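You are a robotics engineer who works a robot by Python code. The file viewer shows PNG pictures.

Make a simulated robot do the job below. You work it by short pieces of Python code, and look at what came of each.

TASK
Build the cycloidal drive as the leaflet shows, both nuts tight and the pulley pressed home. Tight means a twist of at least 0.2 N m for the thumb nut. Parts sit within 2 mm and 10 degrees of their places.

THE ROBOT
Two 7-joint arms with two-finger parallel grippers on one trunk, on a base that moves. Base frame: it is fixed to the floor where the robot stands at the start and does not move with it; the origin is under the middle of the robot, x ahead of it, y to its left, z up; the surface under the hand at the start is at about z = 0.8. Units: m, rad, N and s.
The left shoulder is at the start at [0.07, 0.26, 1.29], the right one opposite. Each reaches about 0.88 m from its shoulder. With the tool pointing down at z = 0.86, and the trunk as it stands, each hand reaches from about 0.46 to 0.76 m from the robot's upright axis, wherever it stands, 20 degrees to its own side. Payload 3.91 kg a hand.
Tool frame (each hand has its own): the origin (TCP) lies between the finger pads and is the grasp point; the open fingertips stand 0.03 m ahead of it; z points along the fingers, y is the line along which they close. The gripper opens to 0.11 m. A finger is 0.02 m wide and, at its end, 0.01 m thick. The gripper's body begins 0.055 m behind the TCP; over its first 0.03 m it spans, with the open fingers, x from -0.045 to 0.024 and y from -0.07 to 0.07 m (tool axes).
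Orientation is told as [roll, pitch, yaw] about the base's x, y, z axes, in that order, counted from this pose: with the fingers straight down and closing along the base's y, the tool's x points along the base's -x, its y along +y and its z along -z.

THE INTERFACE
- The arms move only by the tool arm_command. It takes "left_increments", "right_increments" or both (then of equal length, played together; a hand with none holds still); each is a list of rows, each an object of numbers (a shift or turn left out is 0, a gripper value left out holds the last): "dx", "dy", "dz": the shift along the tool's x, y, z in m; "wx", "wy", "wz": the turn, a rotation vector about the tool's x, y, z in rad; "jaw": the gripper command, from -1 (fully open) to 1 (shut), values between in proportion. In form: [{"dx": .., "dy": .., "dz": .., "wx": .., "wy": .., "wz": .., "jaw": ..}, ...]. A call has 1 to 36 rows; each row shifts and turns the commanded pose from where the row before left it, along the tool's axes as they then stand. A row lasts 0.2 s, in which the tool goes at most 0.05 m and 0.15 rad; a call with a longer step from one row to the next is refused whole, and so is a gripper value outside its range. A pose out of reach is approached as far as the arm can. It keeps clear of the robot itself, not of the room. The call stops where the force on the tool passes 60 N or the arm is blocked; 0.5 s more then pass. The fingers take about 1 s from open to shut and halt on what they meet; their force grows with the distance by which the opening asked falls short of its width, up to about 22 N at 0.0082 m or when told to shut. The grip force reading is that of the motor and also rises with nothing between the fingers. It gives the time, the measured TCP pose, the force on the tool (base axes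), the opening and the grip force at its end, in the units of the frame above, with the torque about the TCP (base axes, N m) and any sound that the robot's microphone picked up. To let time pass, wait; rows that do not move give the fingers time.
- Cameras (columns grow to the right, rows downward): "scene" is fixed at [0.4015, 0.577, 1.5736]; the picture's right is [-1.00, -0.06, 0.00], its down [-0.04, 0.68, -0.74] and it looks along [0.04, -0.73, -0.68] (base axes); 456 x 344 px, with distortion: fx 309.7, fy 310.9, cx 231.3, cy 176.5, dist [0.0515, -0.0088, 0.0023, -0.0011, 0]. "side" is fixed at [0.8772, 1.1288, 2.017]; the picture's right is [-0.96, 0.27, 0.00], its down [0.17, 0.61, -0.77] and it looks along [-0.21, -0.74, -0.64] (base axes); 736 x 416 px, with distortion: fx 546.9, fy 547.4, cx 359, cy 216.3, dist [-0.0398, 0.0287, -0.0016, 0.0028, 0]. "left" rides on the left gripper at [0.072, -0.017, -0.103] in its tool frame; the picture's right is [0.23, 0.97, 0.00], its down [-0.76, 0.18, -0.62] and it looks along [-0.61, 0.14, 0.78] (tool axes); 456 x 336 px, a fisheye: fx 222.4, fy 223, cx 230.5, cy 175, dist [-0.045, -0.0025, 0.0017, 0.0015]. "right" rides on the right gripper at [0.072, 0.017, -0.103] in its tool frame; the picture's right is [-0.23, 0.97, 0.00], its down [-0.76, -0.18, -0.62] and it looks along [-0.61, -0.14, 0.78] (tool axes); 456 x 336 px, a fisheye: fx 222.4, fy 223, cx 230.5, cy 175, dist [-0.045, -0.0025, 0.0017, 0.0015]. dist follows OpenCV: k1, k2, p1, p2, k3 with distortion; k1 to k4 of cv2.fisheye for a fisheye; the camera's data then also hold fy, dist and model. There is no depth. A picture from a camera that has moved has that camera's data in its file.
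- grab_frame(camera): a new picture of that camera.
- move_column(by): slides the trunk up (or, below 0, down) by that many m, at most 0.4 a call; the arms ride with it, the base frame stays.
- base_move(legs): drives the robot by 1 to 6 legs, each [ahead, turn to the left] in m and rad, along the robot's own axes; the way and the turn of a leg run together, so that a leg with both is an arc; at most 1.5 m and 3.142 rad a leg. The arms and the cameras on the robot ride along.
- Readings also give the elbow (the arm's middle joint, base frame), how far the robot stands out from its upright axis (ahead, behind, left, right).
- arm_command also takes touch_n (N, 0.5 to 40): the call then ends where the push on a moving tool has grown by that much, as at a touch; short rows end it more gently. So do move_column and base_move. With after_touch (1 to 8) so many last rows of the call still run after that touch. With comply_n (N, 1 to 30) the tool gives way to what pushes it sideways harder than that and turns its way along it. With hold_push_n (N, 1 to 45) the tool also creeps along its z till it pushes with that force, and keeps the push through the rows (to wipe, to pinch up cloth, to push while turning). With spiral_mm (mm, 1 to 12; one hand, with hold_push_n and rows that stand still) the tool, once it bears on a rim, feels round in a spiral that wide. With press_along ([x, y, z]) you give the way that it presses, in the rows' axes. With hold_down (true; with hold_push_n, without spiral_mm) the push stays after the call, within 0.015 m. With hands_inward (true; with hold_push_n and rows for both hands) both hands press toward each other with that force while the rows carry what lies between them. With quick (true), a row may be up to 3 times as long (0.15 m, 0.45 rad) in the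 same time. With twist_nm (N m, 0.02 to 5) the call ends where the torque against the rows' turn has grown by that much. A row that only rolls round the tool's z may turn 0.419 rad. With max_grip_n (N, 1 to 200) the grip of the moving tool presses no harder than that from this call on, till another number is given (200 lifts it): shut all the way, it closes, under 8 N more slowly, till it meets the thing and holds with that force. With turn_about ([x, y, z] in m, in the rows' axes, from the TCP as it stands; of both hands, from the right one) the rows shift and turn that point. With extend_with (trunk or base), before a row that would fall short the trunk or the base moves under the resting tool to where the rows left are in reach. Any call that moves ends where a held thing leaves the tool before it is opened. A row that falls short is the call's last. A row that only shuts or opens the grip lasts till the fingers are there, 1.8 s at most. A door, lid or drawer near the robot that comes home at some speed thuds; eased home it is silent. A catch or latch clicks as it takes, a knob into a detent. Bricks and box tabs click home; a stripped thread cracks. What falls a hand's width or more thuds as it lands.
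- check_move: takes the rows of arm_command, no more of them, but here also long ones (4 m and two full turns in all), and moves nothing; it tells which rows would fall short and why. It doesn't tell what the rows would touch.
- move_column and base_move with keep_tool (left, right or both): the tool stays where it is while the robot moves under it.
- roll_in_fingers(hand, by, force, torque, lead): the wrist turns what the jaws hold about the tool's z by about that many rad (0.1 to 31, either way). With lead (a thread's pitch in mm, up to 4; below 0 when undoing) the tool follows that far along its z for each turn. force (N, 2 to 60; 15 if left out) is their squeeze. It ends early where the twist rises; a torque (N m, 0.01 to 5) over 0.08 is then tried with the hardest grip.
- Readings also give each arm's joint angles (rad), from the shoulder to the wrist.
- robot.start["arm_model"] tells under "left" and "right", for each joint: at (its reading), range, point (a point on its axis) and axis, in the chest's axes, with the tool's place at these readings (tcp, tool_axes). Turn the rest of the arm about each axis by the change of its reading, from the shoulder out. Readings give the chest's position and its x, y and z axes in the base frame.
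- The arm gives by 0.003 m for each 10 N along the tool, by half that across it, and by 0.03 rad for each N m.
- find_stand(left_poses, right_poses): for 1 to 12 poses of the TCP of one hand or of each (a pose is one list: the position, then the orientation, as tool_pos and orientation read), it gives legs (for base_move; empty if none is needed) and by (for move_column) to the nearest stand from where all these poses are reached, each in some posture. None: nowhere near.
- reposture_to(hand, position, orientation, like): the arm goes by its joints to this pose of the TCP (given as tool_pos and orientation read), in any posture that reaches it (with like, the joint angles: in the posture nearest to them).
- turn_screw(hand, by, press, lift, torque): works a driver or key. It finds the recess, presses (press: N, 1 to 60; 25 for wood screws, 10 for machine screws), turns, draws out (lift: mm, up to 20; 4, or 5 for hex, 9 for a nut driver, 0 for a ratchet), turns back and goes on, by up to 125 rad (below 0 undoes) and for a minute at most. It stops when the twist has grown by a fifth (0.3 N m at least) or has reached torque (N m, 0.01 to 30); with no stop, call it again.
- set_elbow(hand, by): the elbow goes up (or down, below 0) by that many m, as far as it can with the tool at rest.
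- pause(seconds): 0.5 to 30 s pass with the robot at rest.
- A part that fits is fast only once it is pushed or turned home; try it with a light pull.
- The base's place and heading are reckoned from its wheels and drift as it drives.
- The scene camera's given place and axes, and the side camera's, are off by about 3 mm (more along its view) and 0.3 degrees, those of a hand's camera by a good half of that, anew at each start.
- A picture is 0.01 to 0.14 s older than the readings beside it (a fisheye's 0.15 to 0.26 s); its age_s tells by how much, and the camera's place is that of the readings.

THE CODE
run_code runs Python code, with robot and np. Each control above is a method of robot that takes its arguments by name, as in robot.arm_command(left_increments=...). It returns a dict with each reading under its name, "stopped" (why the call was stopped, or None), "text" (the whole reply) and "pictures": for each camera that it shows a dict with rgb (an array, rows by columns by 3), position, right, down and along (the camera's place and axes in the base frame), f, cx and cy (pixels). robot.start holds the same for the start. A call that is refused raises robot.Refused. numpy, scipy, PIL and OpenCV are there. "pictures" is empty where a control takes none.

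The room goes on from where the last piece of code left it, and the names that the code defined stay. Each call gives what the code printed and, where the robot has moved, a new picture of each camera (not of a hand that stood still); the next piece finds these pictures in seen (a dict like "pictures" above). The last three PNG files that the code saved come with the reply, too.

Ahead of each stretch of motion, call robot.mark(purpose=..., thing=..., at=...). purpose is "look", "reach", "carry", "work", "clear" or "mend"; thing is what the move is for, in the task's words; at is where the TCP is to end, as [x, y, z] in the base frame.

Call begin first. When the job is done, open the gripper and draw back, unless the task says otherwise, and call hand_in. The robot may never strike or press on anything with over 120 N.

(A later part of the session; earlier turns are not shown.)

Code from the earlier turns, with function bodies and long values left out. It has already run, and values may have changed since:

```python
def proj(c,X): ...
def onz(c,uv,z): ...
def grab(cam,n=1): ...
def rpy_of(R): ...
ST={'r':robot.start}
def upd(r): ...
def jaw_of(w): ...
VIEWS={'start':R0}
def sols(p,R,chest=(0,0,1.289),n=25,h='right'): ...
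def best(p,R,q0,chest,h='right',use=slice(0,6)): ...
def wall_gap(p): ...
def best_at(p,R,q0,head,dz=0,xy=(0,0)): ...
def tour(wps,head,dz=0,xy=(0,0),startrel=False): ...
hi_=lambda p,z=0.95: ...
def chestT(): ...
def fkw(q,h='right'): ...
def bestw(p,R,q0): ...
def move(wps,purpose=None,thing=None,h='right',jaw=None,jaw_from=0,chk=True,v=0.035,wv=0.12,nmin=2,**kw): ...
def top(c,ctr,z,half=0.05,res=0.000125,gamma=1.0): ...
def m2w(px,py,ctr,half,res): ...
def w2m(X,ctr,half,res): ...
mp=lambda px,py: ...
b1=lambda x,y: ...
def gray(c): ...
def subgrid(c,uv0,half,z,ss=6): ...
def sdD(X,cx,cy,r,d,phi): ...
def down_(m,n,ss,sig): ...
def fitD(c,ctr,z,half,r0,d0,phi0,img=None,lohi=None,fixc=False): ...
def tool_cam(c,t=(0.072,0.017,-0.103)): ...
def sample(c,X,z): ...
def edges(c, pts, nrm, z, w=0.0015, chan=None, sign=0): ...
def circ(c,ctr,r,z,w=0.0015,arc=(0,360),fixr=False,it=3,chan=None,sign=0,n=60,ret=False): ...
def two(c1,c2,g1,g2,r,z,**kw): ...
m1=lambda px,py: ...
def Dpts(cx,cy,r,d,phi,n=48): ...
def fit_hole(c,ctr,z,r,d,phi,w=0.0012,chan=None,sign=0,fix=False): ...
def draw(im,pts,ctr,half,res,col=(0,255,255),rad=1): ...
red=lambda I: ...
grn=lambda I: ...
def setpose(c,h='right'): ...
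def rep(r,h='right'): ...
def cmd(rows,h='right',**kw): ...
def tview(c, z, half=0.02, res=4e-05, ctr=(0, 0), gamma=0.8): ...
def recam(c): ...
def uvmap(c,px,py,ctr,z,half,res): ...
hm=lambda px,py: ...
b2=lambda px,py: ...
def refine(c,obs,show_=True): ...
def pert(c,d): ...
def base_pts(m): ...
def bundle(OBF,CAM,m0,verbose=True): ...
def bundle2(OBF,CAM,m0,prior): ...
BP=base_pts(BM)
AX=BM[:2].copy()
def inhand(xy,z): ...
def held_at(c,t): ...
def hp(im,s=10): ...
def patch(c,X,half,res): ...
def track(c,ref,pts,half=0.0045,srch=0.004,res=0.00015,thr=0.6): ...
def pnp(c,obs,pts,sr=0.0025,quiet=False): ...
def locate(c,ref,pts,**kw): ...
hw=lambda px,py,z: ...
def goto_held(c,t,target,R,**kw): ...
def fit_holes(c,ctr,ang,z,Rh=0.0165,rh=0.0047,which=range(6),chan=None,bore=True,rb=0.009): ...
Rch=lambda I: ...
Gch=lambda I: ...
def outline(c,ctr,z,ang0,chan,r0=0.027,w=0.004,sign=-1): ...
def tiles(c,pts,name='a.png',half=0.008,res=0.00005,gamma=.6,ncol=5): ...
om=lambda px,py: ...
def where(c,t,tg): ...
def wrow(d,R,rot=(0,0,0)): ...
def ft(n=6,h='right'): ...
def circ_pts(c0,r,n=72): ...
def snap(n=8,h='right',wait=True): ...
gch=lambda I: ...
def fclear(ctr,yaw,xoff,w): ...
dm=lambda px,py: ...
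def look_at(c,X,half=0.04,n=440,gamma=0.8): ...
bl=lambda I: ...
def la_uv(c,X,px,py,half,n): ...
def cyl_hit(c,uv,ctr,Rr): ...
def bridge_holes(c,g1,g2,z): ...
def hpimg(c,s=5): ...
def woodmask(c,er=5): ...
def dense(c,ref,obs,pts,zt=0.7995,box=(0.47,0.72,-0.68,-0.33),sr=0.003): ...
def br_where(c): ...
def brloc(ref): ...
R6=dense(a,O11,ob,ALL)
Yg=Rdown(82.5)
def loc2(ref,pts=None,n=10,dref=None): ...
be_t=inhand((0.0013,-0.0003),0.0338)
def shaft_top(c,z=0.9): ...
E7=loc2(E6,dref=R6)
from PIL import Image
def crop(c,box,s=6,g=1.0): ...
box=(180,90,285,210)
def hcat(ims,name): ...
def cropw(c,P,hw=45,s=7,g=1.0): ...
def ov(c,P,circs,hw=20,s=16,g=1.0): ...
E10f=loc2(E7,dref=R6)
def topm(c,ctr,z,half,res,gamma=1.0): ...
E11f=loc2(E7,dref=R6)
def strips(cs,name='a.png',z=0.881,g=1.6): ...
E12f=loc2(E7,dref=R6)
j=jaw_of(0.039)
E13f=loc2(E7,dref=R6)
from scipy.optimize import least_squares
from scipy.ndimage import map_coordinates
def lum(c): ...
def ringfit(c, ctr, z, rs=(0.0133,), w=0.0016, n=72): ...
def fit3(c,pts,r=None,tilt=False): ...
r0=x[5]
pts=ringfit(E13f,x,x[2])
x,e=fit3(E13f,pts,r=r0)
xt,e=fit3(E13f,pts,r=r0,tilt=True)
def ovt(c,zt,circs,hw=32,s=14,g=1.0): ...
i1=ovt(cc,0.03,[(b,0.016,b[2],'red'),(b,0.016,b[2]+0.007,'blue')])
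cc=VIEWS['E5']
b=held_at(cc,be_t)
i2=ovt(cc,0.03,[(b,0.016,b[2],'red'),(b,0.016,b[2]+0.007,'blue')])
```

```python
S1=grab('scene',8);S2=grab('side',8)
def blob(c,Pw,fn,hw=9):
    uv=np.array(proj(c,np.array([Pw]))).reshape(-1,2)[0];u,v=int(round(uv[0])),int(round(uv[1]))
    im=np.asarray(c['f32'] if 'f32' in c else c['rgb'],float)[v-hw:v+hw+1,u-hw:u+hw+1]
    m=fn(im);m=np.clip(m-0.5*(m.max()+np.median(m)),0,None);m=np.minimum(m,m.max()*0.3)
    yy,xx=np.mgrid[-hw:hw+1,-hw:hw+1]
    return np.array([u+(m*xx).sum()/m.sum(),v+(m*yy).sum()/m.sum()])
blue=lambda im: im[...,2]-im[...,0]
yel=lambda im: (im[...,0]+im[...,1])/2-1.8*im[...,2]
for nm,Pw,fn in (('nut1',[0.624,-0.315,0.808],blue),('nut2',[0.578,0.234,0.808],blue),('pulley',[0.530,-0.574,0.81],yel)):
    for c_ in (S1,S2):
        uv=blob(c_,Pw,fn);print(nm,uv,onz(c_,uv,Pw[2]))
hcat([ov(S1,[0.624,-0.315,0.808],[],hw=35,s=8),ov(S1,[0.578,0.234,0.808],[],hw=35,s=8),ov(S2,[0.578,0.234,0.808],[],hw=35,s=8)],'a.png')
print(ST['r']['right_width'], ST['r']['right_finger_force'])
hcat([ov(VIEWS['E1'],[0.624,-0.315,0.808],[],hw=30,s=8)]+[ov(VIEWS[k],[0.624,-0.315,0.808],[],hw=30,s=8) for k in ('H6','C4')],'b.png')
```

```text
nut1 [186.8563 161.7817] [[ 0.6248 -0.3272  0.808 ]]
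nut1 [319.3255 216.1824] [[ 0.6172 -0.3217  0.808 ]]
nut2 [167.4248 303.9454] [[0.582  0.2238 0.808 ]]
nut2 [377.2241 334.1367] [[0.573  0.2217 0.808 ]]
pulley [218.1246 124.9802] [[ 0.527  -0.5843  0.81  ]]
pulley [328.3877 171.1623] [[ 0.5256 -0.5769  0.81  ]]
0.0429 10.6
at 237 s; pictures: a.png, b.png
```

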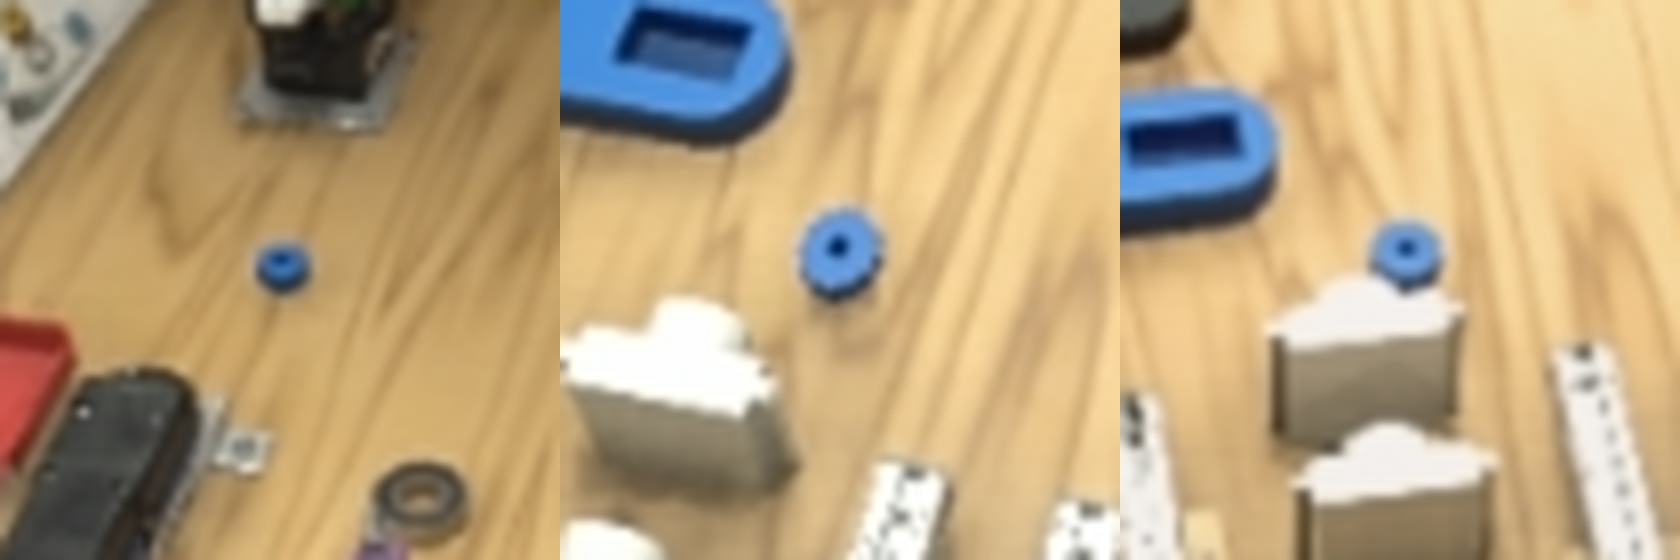

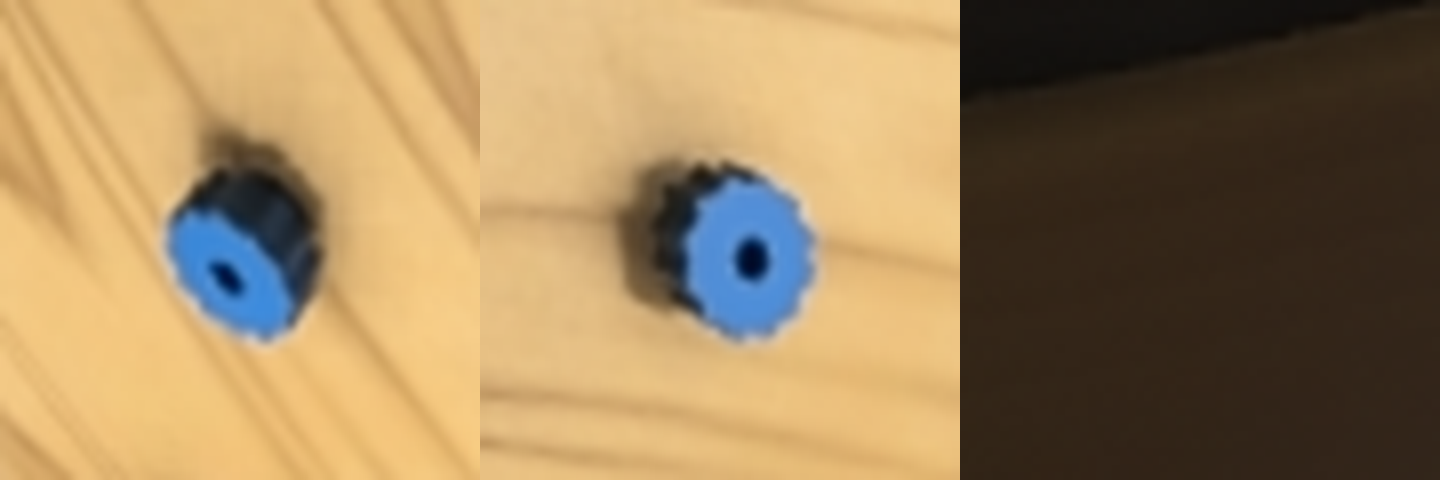

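```python
def hole(c,Pw,hw=4):
    uv=np.array(proj(c,np.array([Pw]))).reshape(-1,2)[0]
    for it in range(3):
        u,v=int(round(uv[0])),int(round(uv[1]))
        im=np.asarray(c['f32'] if 'f32' in c else c['rgb'],float)[v-hw:v+hw+1,u-hw:u+hw+1,2]
        m=np.clip(0.5*(im.min()+np.percentile(im,85))-im,0,None)
        yy,xx=np.mgrid[-hw:hw+1,-hw:hw+1]
        uv=np.array([u+(m*xx).sum()/m.sum(),v+(m*yy).sum()/m.sum()])
    return uv
obs=[]
for k in VIEWS:
    cc=VIEWS[k]
    if 'tcp' not in cc: continue
    uv=np.array(proj(cc,np.array([[0.624,-0.315,0.813]]))).reshape(-1,2)[0]
    if not(12<uv[0]<444 and 12<uv[1]<324): continue
    pa=np.asarray(cc['rgb'],float)[int(uv[1])-5:int(uv[1])+6,int(uv[0])-5:int(uv[0])+6]
    if (pa[...,2]-pa[...,0]>60).mean()<0.4: continue
    h_=hole(cc,[0.624,-0.315,0.813]);obs.append((k,cc,h_));print(k,h_,onz(cc,h_,0.813))
A=np.zeros((3,3));B=np.zeros(3)
for k,cc,h_ in obs:
    o=np.array(cc['position']);d=np.array(onz(cc,h_,0.813)).reshape(3)-o;d/=np.linalg.norm(d);M_=np.eye(3)-np.outer(d,d);A+=M_;B+=M_@o
N1=np.linalg.solve(A,B);print(N1)
hcat([ov(VIEWS[k],N1,[(N1,0.012,N1[2],'red'),(N1,0.012,0.7995,'yellow'),(N1,0.003,N1[2],'red')],hw=20,s=14,g=0.7) for k in ('E1','E2','H6')],'b.png')
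```

```text
H1 [379.6344  78.693 ] [[ 0.625  -0.3138  0.813 ]]
H2 [388.3006  81.2267] [[ 0.625 -0.314  0.813]]
H3 [390.0235  83.83  ] [[ 0.625  -0.3136  0.813 ]]
H4 [390.6527  83.4901] [[ 0.6249 -0.3139  0.813 ]]
H5 [398.7303  89.1469] [[ 0.6247 -0.3136  0.813 ]]
H6 [376.5217  76.9942] [[ 0.6248 -0.3131  0.813 ]]
D8 [218.1652 210.216 ] [[ 0.6221 -0.305   0.813 ]]
K9 [217.4874 200.2118] [[ 0.6256 -0.3136  0.813 ]]
R6 [272.1249 201.2446] [[ 0.6273 -0.3029  0.813 ]]
E1 [ 70.4764 186.5392] [[ 0.6143 -0.3153  0.813 ]]
E2 [ 58.8049 199.3734] [[ 0.6135 -0.3155  0.813 ]]
[ 0.6251 -0.3108  0.8107]
at 237 s; pictures: b.png
```

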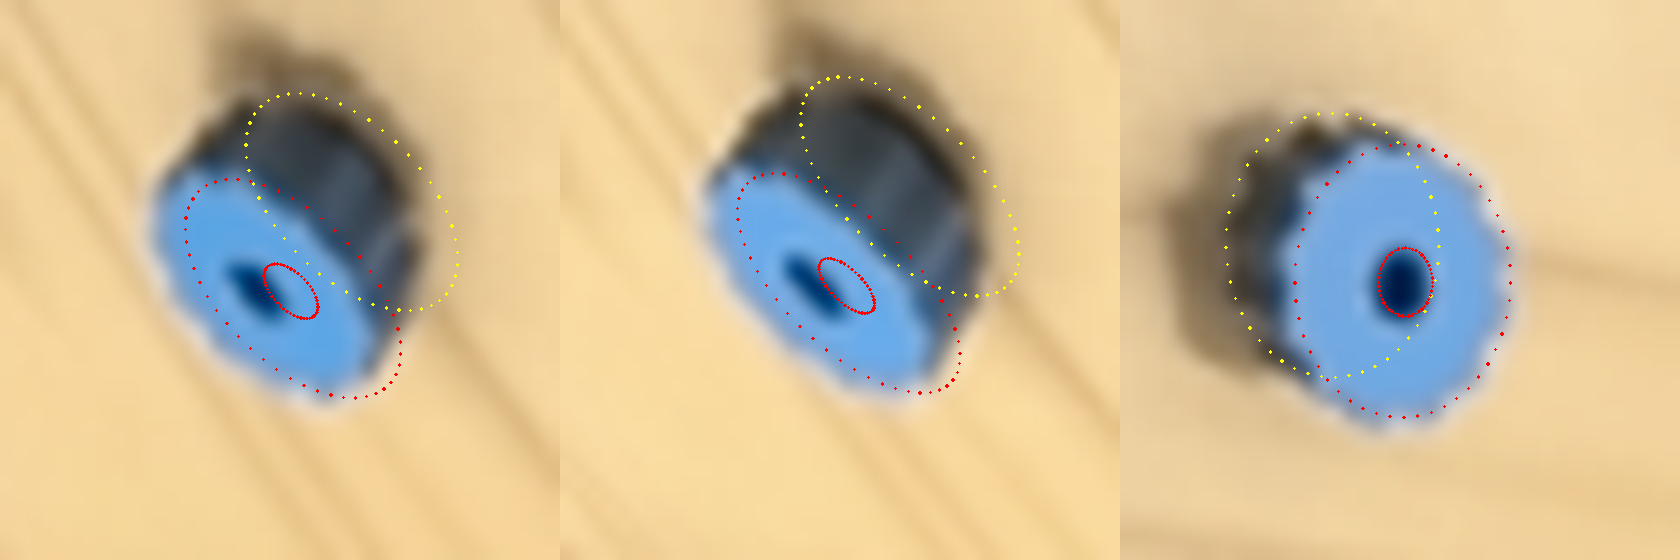

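```python
c=snap(3);setpose(c)
p0=c['tcp']
r=move([(np.array([p0[0],p0[1]+0.001,0.944]),Yg),(np.array([0.628,-0.385,0.942]),Yg),(np.array([0.625,-0.322,0.905]),Yg),(np.array([0.625,-0.314,0.862]),Yg)],'reach','thumb nut',jaw=jaw_of(0.042))
M1=snap(8);VIEWS['M1']=M1
h_=hole(M1,[0.625,-0.313,0.812],hw=6);print(h_,onz(M1,h_,0.812))
n_=np.array(onz(M1,h_,0.812)).reshape(3)
hcat([ov(M1,n_,[(n_,0.0125,0.812,'red'),(n_,0.0125,0.7995,'yellow'),(n_,0.003,0.812,'red')],hw=32,s=14,g=0.7)],'b.png')
```

```text
snap tcp [ 0.6317 -0.4803  0.9147] diff mm [ 1.1 -0.   0.6]
t 238.1 stopped stopped in row 3 (right hand): the held thing left the tool; the commanded pose is now the measured one pos [ 0.6326 -0.4802  0.9262] ori(deg) [ 0.23  0.   82.51] F [0.0, 0.4, 0.0] T [0.0, 0.0, 0.01] w 0.0414 grip 0.1
   err mm [   7.6 -166.2   64.2] deg [0.03 0.23 0.01] q [0.71, 1.546, -1.065, 1.288, -1.229, 0.079, 0.41]
    ["right joints allow a turn about the tool's z of: [2.443, -3.316]", 'stopped in row 3 (right hand): the held thing left the tool; the commanded pose is now the measured one']
snap tcp [ 0.6328 -0.4793  0.9269] diff mm [-1.3 -1.4  0.8]
[277.3841 209.5652] [[ 0.6257 -0.3017  0.812 ]]
at 239 s; pictures: scene, right, side, b.png
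```

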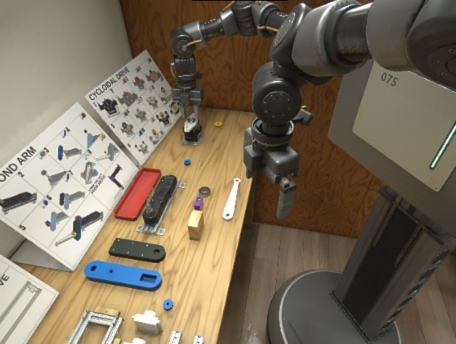

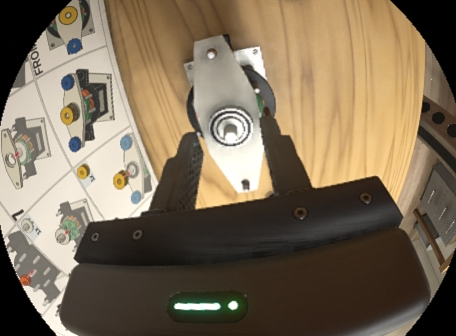

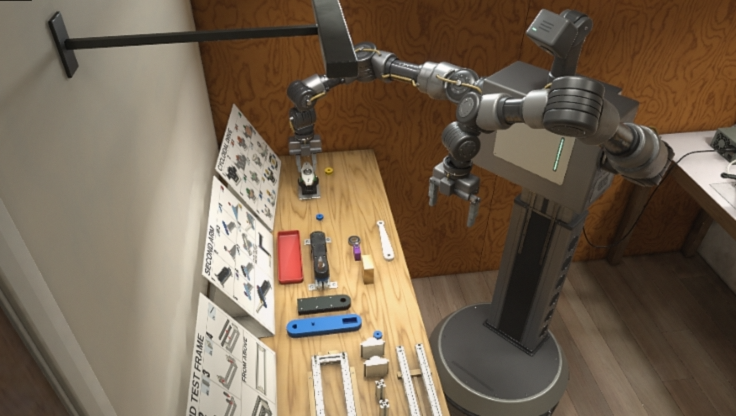

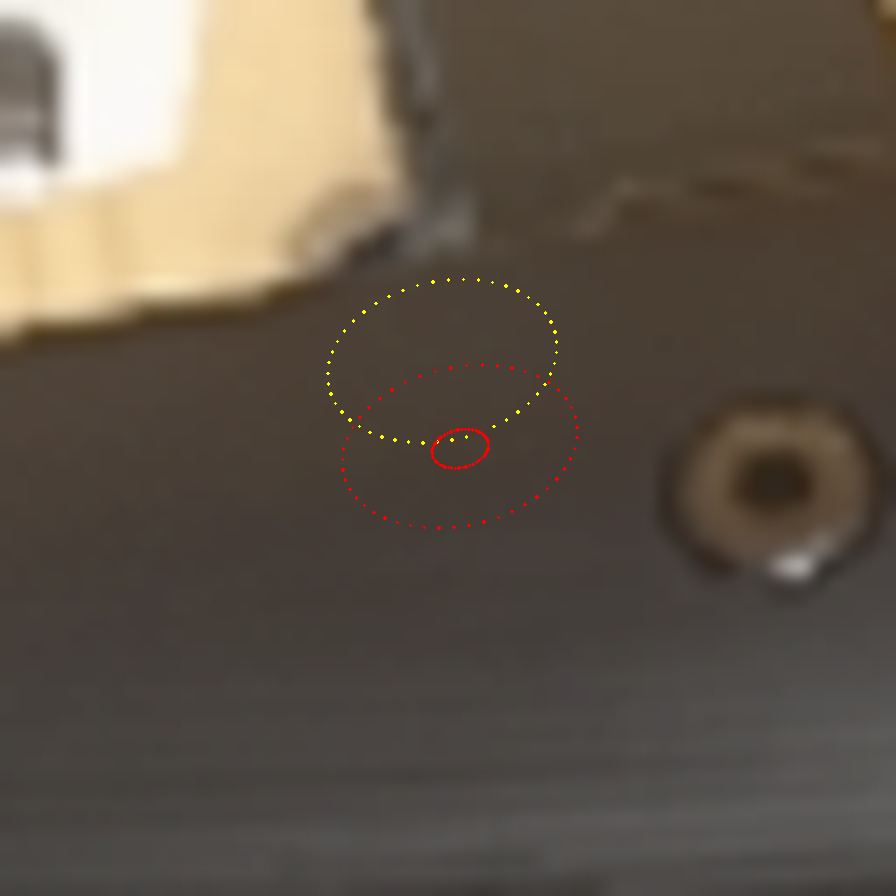

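```python
M1f=loc2(E13f,dref=R6);VIEWS['M1']=M1f
print(M1f['tcp'],np.degrees(rpy_of(M1f['R'])))
strips([R6,E13f,M1f])
pts=ringfit(M1f,(0.6304,-0.4803),0.8873);x,e=fit3(M1f,pts,r=r0);pts=ringfit(M1f,x,x[2]);x,e=fit3(M1f,pts,r=r0);print('M1',x,e);xt,e=fit3(M1f,pts,r=r0,tilt=True);print('  tilt',xt,np.degrees(xt[3:5]),e)
hcat([ov(E13f,[AX[0],AX[1],0.883],[],hw=32,s=14,g=0.8),ov(M1f,[AX[0],AX[1],0.883],[(x,0.016,x[2],'yellow'),(x,0.0165,0.881,'cyan')],hw=32,s=14,g=0.8)],'b.png')
```

```text
snap tcp [ 0.6327 -0.4793  0.9271] diff mm [-1.3 -1.3  0.8]
dense n 5421 corr 0.88 shift [-0.21 -0.37  0.41] [ 0.17 -0.2  -0.16] {'c0': 0.0, 'k0': 0.2, 'c3': 0.3, 'k3': 0.0, 'sf': 0.1, 'p6': 0.0, 'a1': 0.7}
[ 0.6308 -0.4803  0.9267] [ 0.028  -0.7169 82.3688]
M1 [ 0.6302 -0.4805  0.8868  0.      0.      0.0133] 0.1351178586128824
  tilt [ 0.6304 -0.48    0.8857 -0.0165 -0.0252  0.0133] [-0.9445 -1.4463] 0.11606252181440277
at 239 s; pictures: scene, side, a.png, b.png
```

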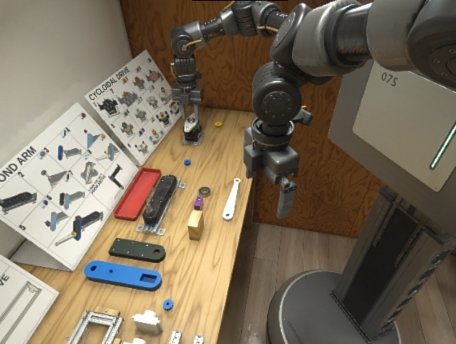

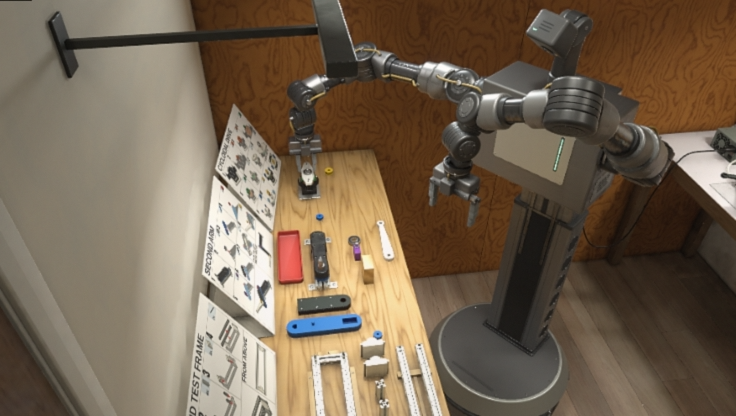

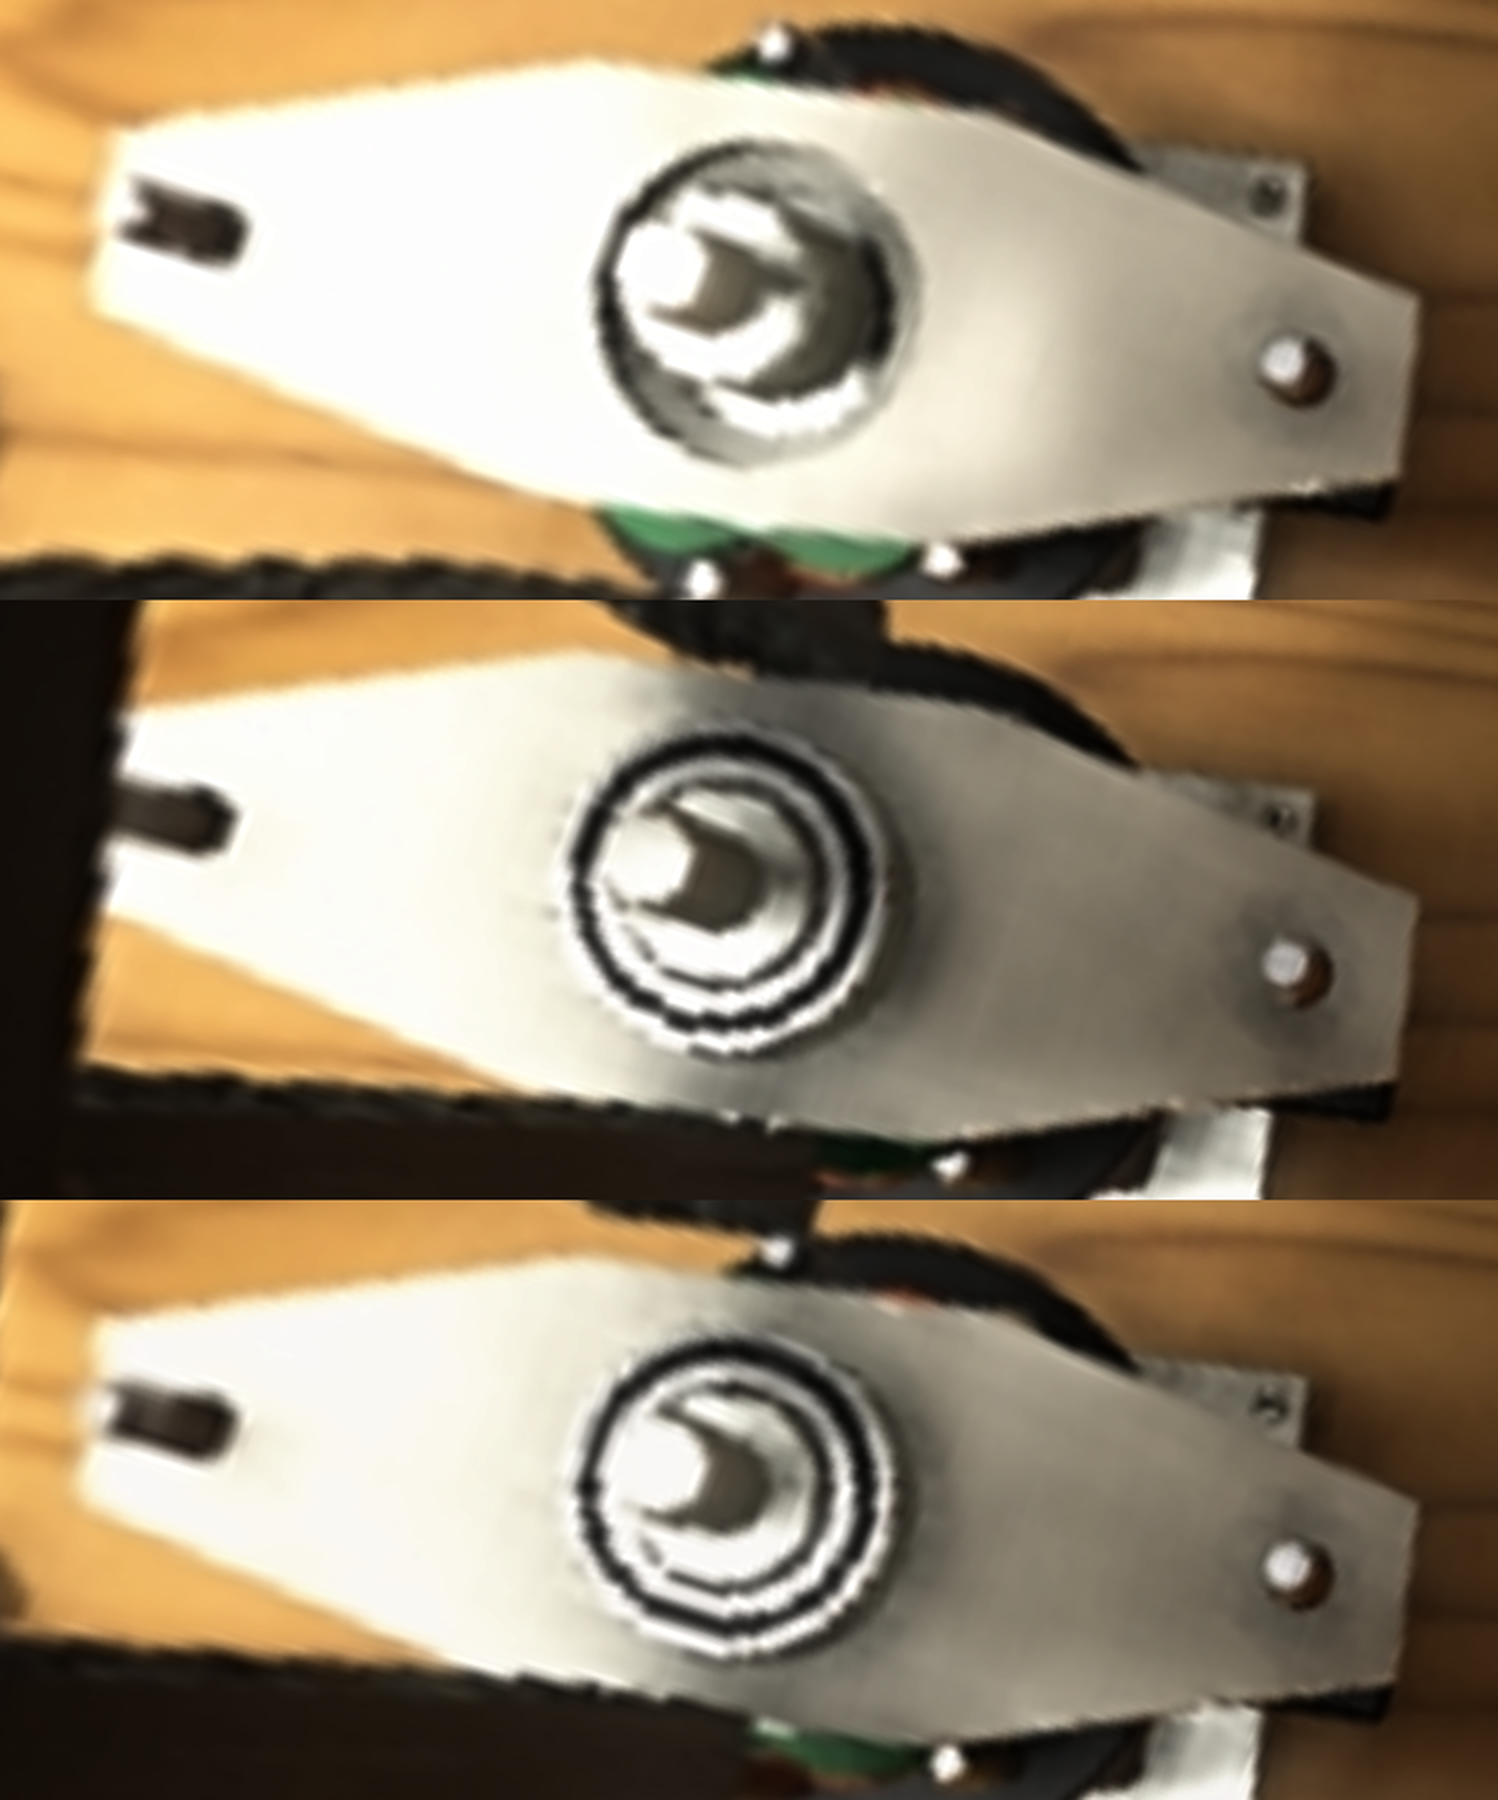

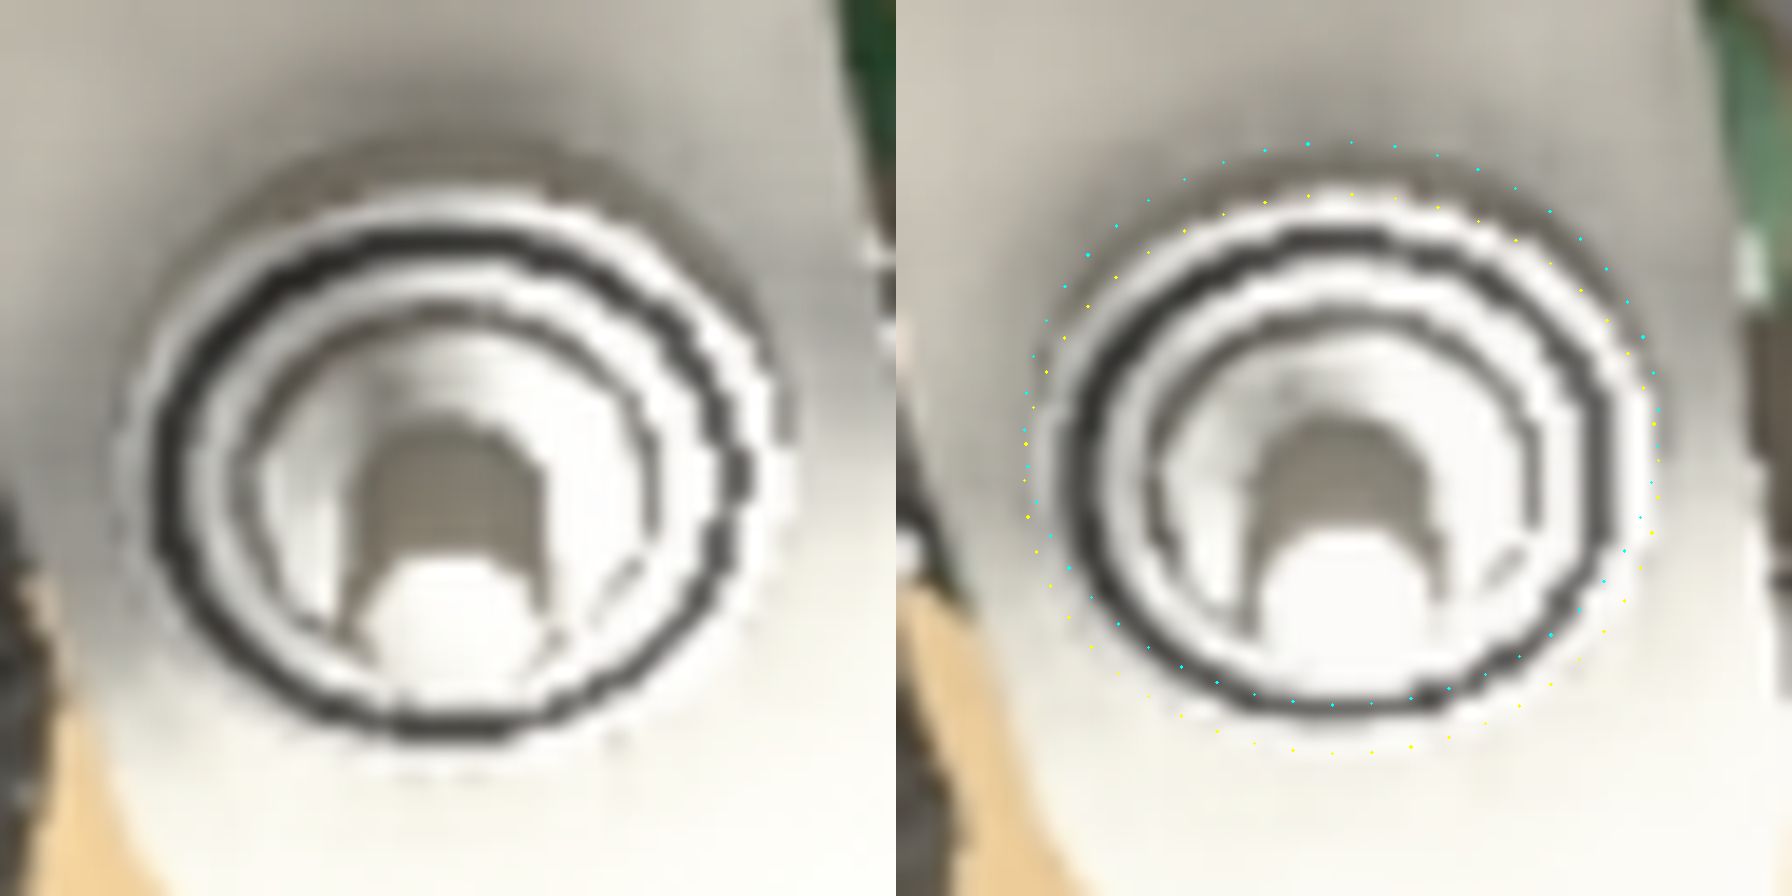

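```python
c=snap(3);setpose(c)
p0=c['tcp']
r=move([(np.array([p0[0],p0[1]+0.004,0.944]),Yg),(np.array([0.628,-0.385,0.942]),Yg),(np.array([0.625,-0.322,0.905]),Yg),(np.array([0.625,-0.314,0.862]),Yg)],'reach','thumb nut')
M2=snap(8);VIEWS['M2']=M2
h_=hole(M2,[0.625,-0.313,0.812],hw=6);print(h_,onz(M2,h_,0.812))
n_=np.array(onz(M2,h_,0.812)).reshape(3)
hcat([ov(M2,n_,[(n_,0.0125,0.812,'red'),(n_,0.0125,0.7995,'yellow'),(n_,0.003,0.812,'red')],hw=32,s=14,g=0.7)],'b.png')
```

```text
snap tcp [ 0.6327 -0.4793  0.927 ] diff mm [-1.2 -1.3  0.7]
t 242.0 stopped None pos [ 0.6235 -0.311   0.865 ] ori(deg) [-0.11  0.17 82.51] F [-0.2, -0.6, -0.5] T [0.01, -0.03, -0.01] w 0.0414 grip 0.0
   err mm [-1.5  3.   3. ] deg [-0.19 -0.09  0.01] q [0.7, 1.302, -1.014, 1.562, -1.272, -0.204, 0.826]
    ["right joints allow a turn about the tool's z of: [2.269, -3.84]"]
snap tcp [ 0.6238 -0.3111  0.8648] diff mm [ 0.6  0.2 -0.7]
[227.1205 122.1612] [[ 0.6257 -0.3123  0.812 ]]
at 242 s; pictures: scene, right, side, b.png
```

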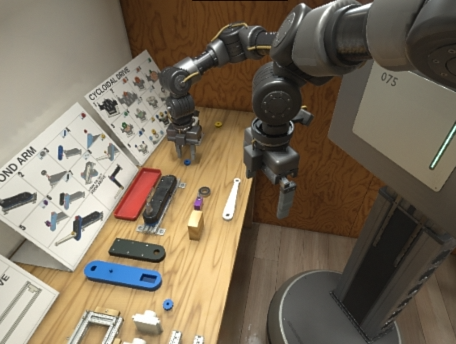

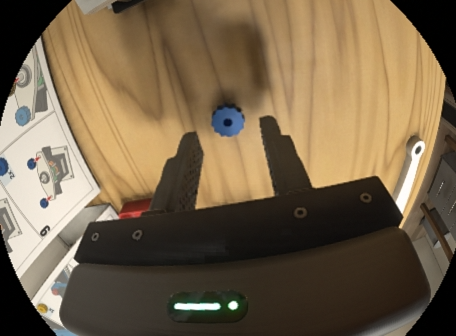

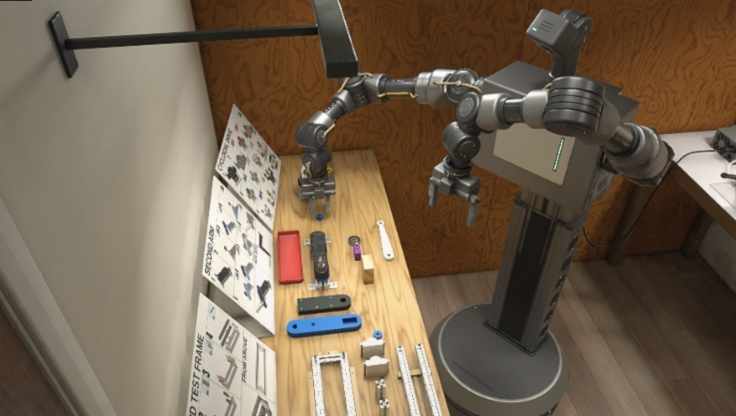

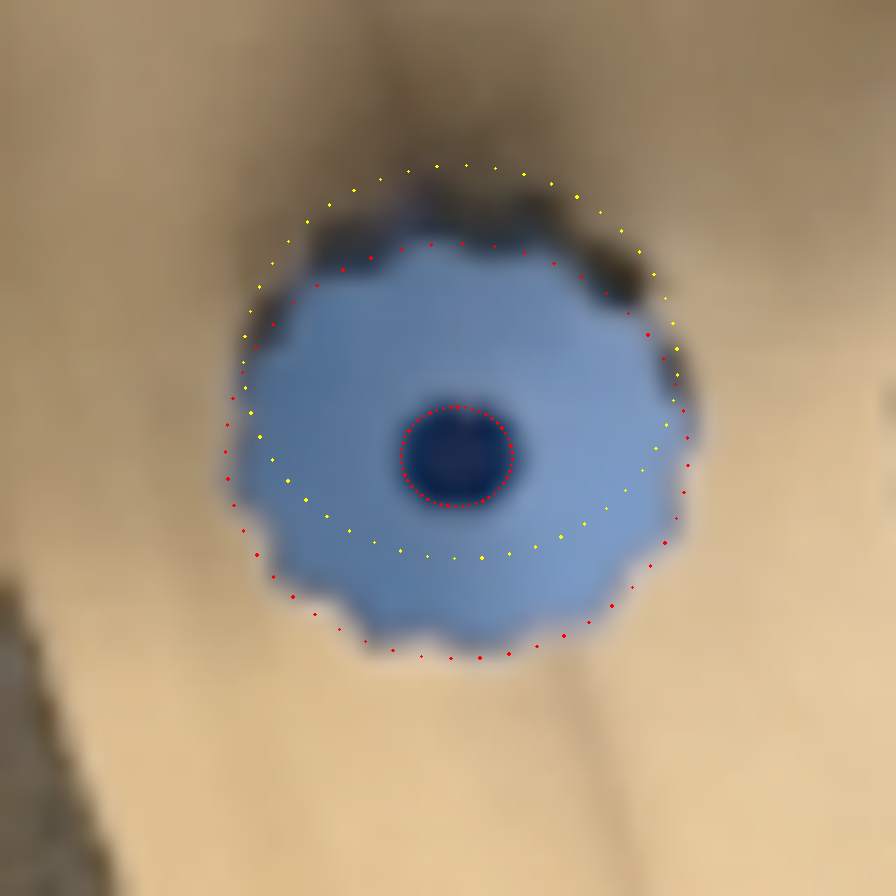

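```python
n_=np.array(onz(M2,h_,0.8095)).reshape(3);print(n_)
setpose(M2)
r=move([(np.array([n_[0],n_[1],0.848]),Yg),(np.array([n_[0],n_[1],0.8332]),Yg)],'reach','thumb nut',jaw=jaw_of(0.036),v=0.02)
M3=snap(8);VIEWS['M3']=M3
h3=hole(M3,n_,hw=8);
def tri2(obs):
    A=np.zeros((3,3));B=np.zeros(3)
    for cc,h_ in obs:
        o=np.array(cc['position']);d=np.array(onz(cc,h_,0.8)).reshape(3)-o;d/=np.linalg.norm(d);M_=np.eye(3)-np.outer(d,d);A+=M_;B+=M_@o
    return np.linalg.solve(A,B)
print(tri2([(M2,h_),(M3,h3)]))
for z in (0.808,0.8095,0.811):
    q=np.array(onz(M3,h3,z)).reshape(3);print(z,q,M3['R'].T@(q-M3['tcp']))
n3=np.array(onz(M3,h3,0.8095)).reshape(3)
hcat([ov(M3,n3,[(n3,0.0128,0.8095,'red'),(n3,0.0128,0.7995,'yellow'),(n3,0.0034,0.8095,'red')],hw=32,s=14,g=0.7)],'b.png')
```

```text
[ 0.6261 -0.3112  0.8095]
t 243.7 stopped None pos [ 0.6262 -0.3125  0.8317] ori(deg) [-0.11  0.17 82.51] F [0.1, -0.4, 0.3] T [0.01, 0.03, -0.03] w 0.0363 grip 0.0
   err mm [ 0.09 -1.3  -1.5 ] deg [-0.19 -0.09  0.01] q [0.658, 1.26, -1.033, 1.482, -1.199, -0.215, 0.766]
    ["right joints allow a turn about the tool's z of: [2.269, -3.84]"]
snap tcp [ 0.6263 -0.3126  0.8316] diff mm [ 0.3 -0.   0.3]
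[ 0.6255 -0.3129  0.8135]
0.808 [ 0.6268 -0.3099  0.808 ] [-0.0028 -0.0001  0.0235]
0.8095 [ 0.6264 -0.3107  0.8095] [-0.0019  0.0001  0.022 ]
0.811 [ 0.6261 -0.3116  0.811 ] [-0.001   0.0003  0.0206]
at 244 s; pictures: scene, right, side, b.png
```

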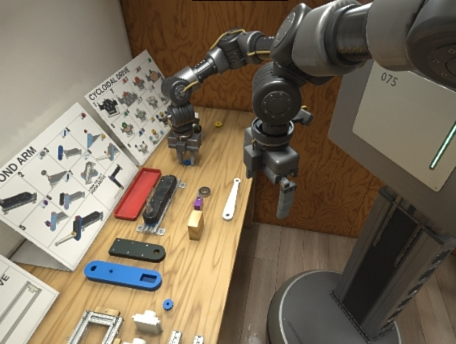

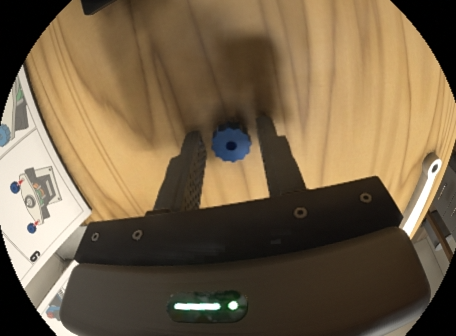

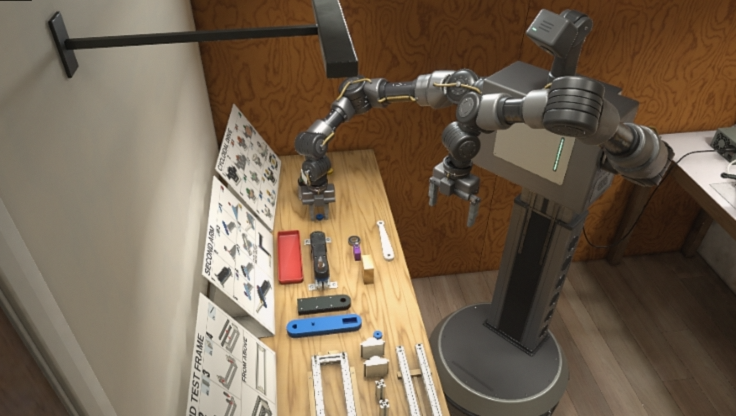

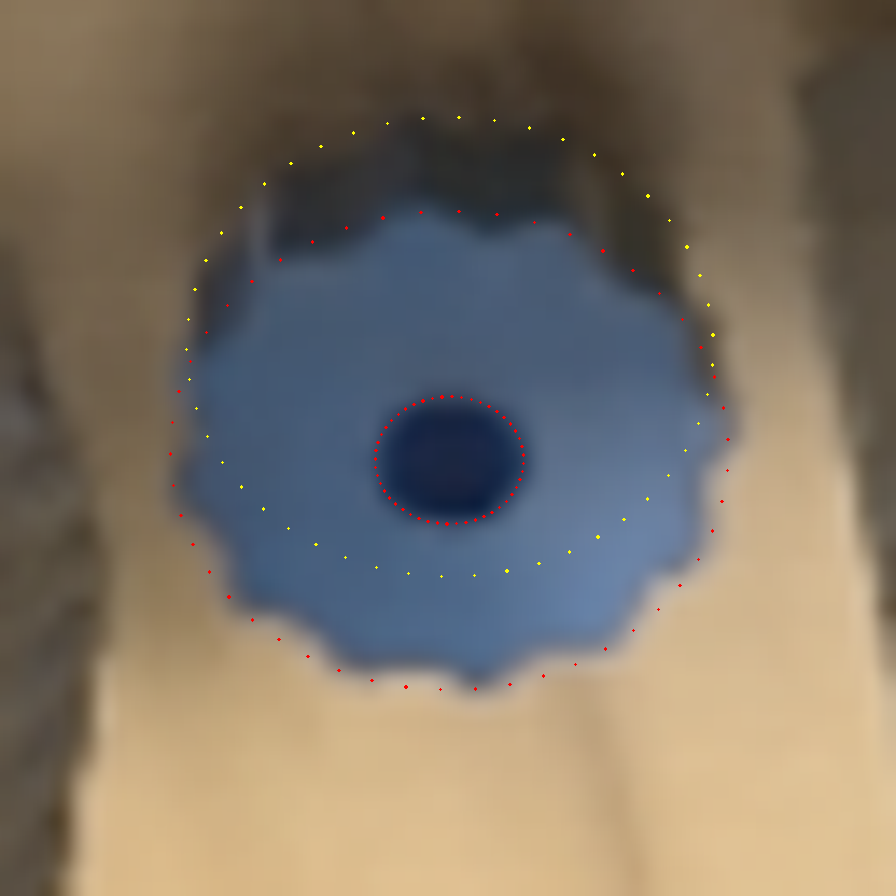

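```python
R=M3['R']
d=R@np.array([-0.0017,0.0001,0])+np.array([0,0,0.0014])
robot.mark(purpose='reach',thing='thumb nut',at=list(M3['tcp']+d))
a=wrow(d/2,R);a2=dict(a)
r=cmd([a,a2,{'jaw':1}],max_grip_n=200)
M4=snap(8);VIEWS['M4']=M4
h4=hole(M4,n3,hw=8)
for z in (0.808,0.8095,0.811):
    q=np.array(onz(M4,h4,z)).reshape(3);print(z,q,M4['R'].T@(q-M4['tcp']))
n4=np.array(onz(M4,h4,0.8095)).reshape(3)
hcat([ov(M4,n4,[(n4,0.013,0.8095,'red'),(n4,0.013,0.7995,'yellow'),(n4,0.0034,0.8095,'red')],hw=32,s=14,g=0.7)],'b.png')
ft(6)
```

```text
t 245.3 stopped None pos [ 0.6263 -0.3122  0.8321] ori(deg) [-0.11  0.06 82.51] F [-0.1, -0.1, 0.4] T [0.02, -0.01, -0.01] w 0.0252 grip 22.2
    ["right joints allow a turn about the tool's z of: [2.269, -3.84]"]
snap tcp [ 0.6265 -0.312   0.8321] diff mm [0.5 0.4 0. ]
0.808 [ 0.6275 -0.3104  0.808 ] [-0.0016 -0.0007  0.0241]
0.8095 [ 0.6271 -0.3113  0.8095] [-0.0008 -0.0005  0.0226]
0.811 [ 0.6268 -0.3121  0.811 ] [ 0.0001 -0.0003  0.0211]
F [-0.1833 -0.15    0.3833] T [-0.0017  0.005   0.005 ] +- [0.0101 0.0077 0.0051]
at 249 s; pictures: scene, right, side, b.png
```

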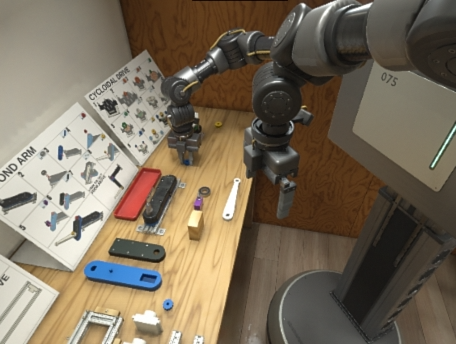

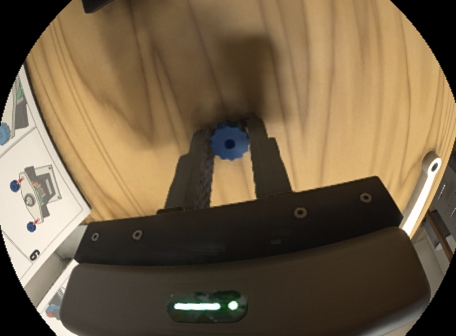

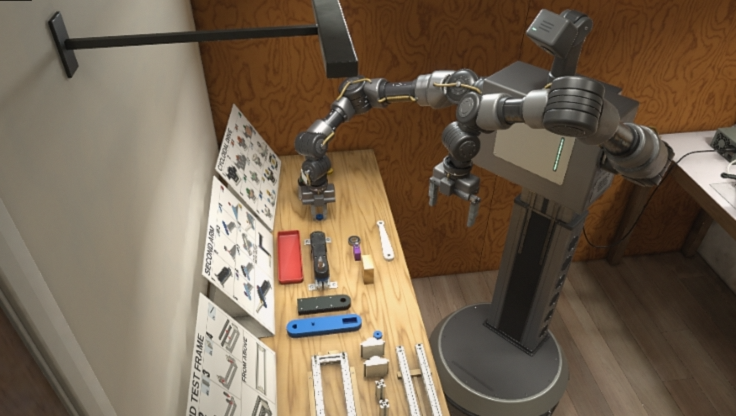

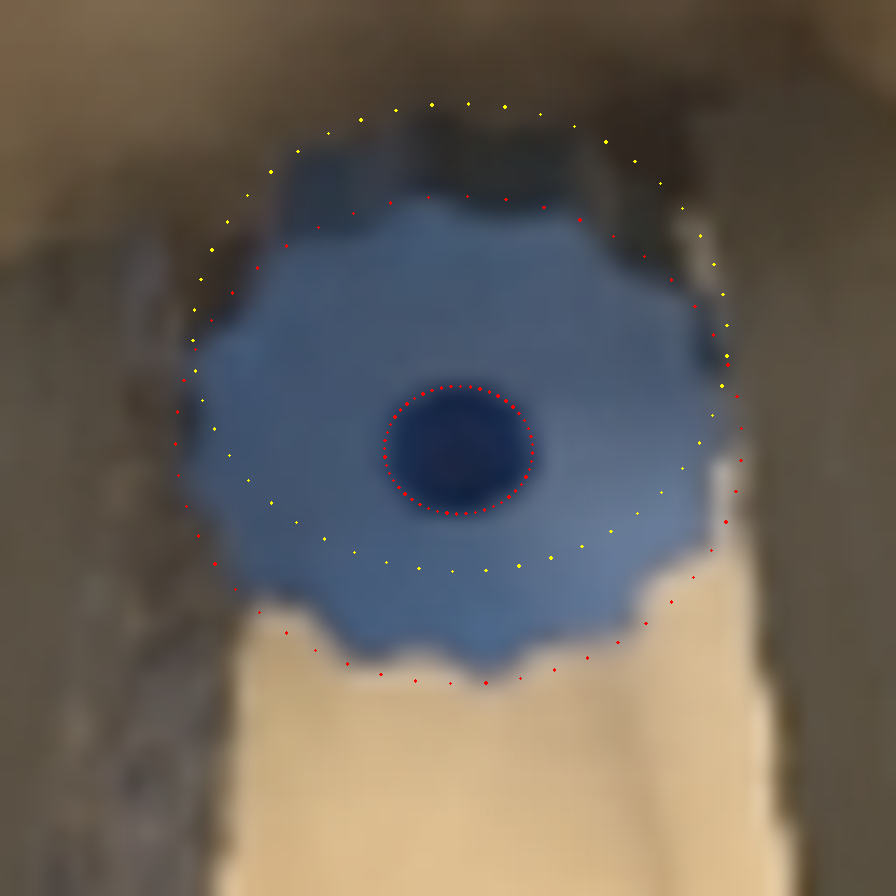

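```python
nu_t=np.array([-0.0008,-0.0005,0.0326])
setpose(M4);p0=M4['tcp']
sf=np.array(BP['sf']);sn=np.array(BP['sn'])
tg=np.array([sf[0],sf[1],0.923])-Yg@nu_t
print(tg)
r=move([(np.array([p0[0],p0[1]-0.002,0.885]),Yg),(np.array([0.626,-0.35,0.945]),Yg),(np.array([0.625,-0.42,0.957]),Yg),(tg,Yg)],'carry','thumb nut')
M5=snap(10);VIEWS['M5']=M5
Image.fromarray(np.clip(M5['rgb'],0,255).astype(np.uint8)).resize((1368,1008),Image.BICUBIC).save('cur.png')
hcat([ov(M5,[sf[0],sf[1],0.905],[(sf,0.003,0.893,'red'),(sf,0.0034,0.882,'cyan'),(held_at(M5,nu_t),0.0034,held_at(M5,nu_t)[2]+0.01,'yellow')],hw=40,s=12,g=0.8)],'b.png')
```

```text
[ 0.622  -0.5352  0.9556]
t 251.4 stopped None pos [ 0.625  -0.5347  0.9557] ori(deg) [-0.11  0.06 82.51] F [-0.1, 0.2, -0.5] T [-0.01, -0.01, -0.02] w 0.0252 grip 22.4
   err mm [2.99 0.54 0.1 ] deg [-0.07 -0.11  0.01] q [0.639, 1.62, -1.011, 1.187, -1.237, 0.173, 0.269]
    ["right joints allow a turn about the tool's z of: [2.618, -3.142]"]
snap tcp [ 0.6245 -0.5345  0.956 ] diff mm [-0.8  0.1  0.7]
at 252 s; pictures: scene, right, side, cur.png, b.png
```

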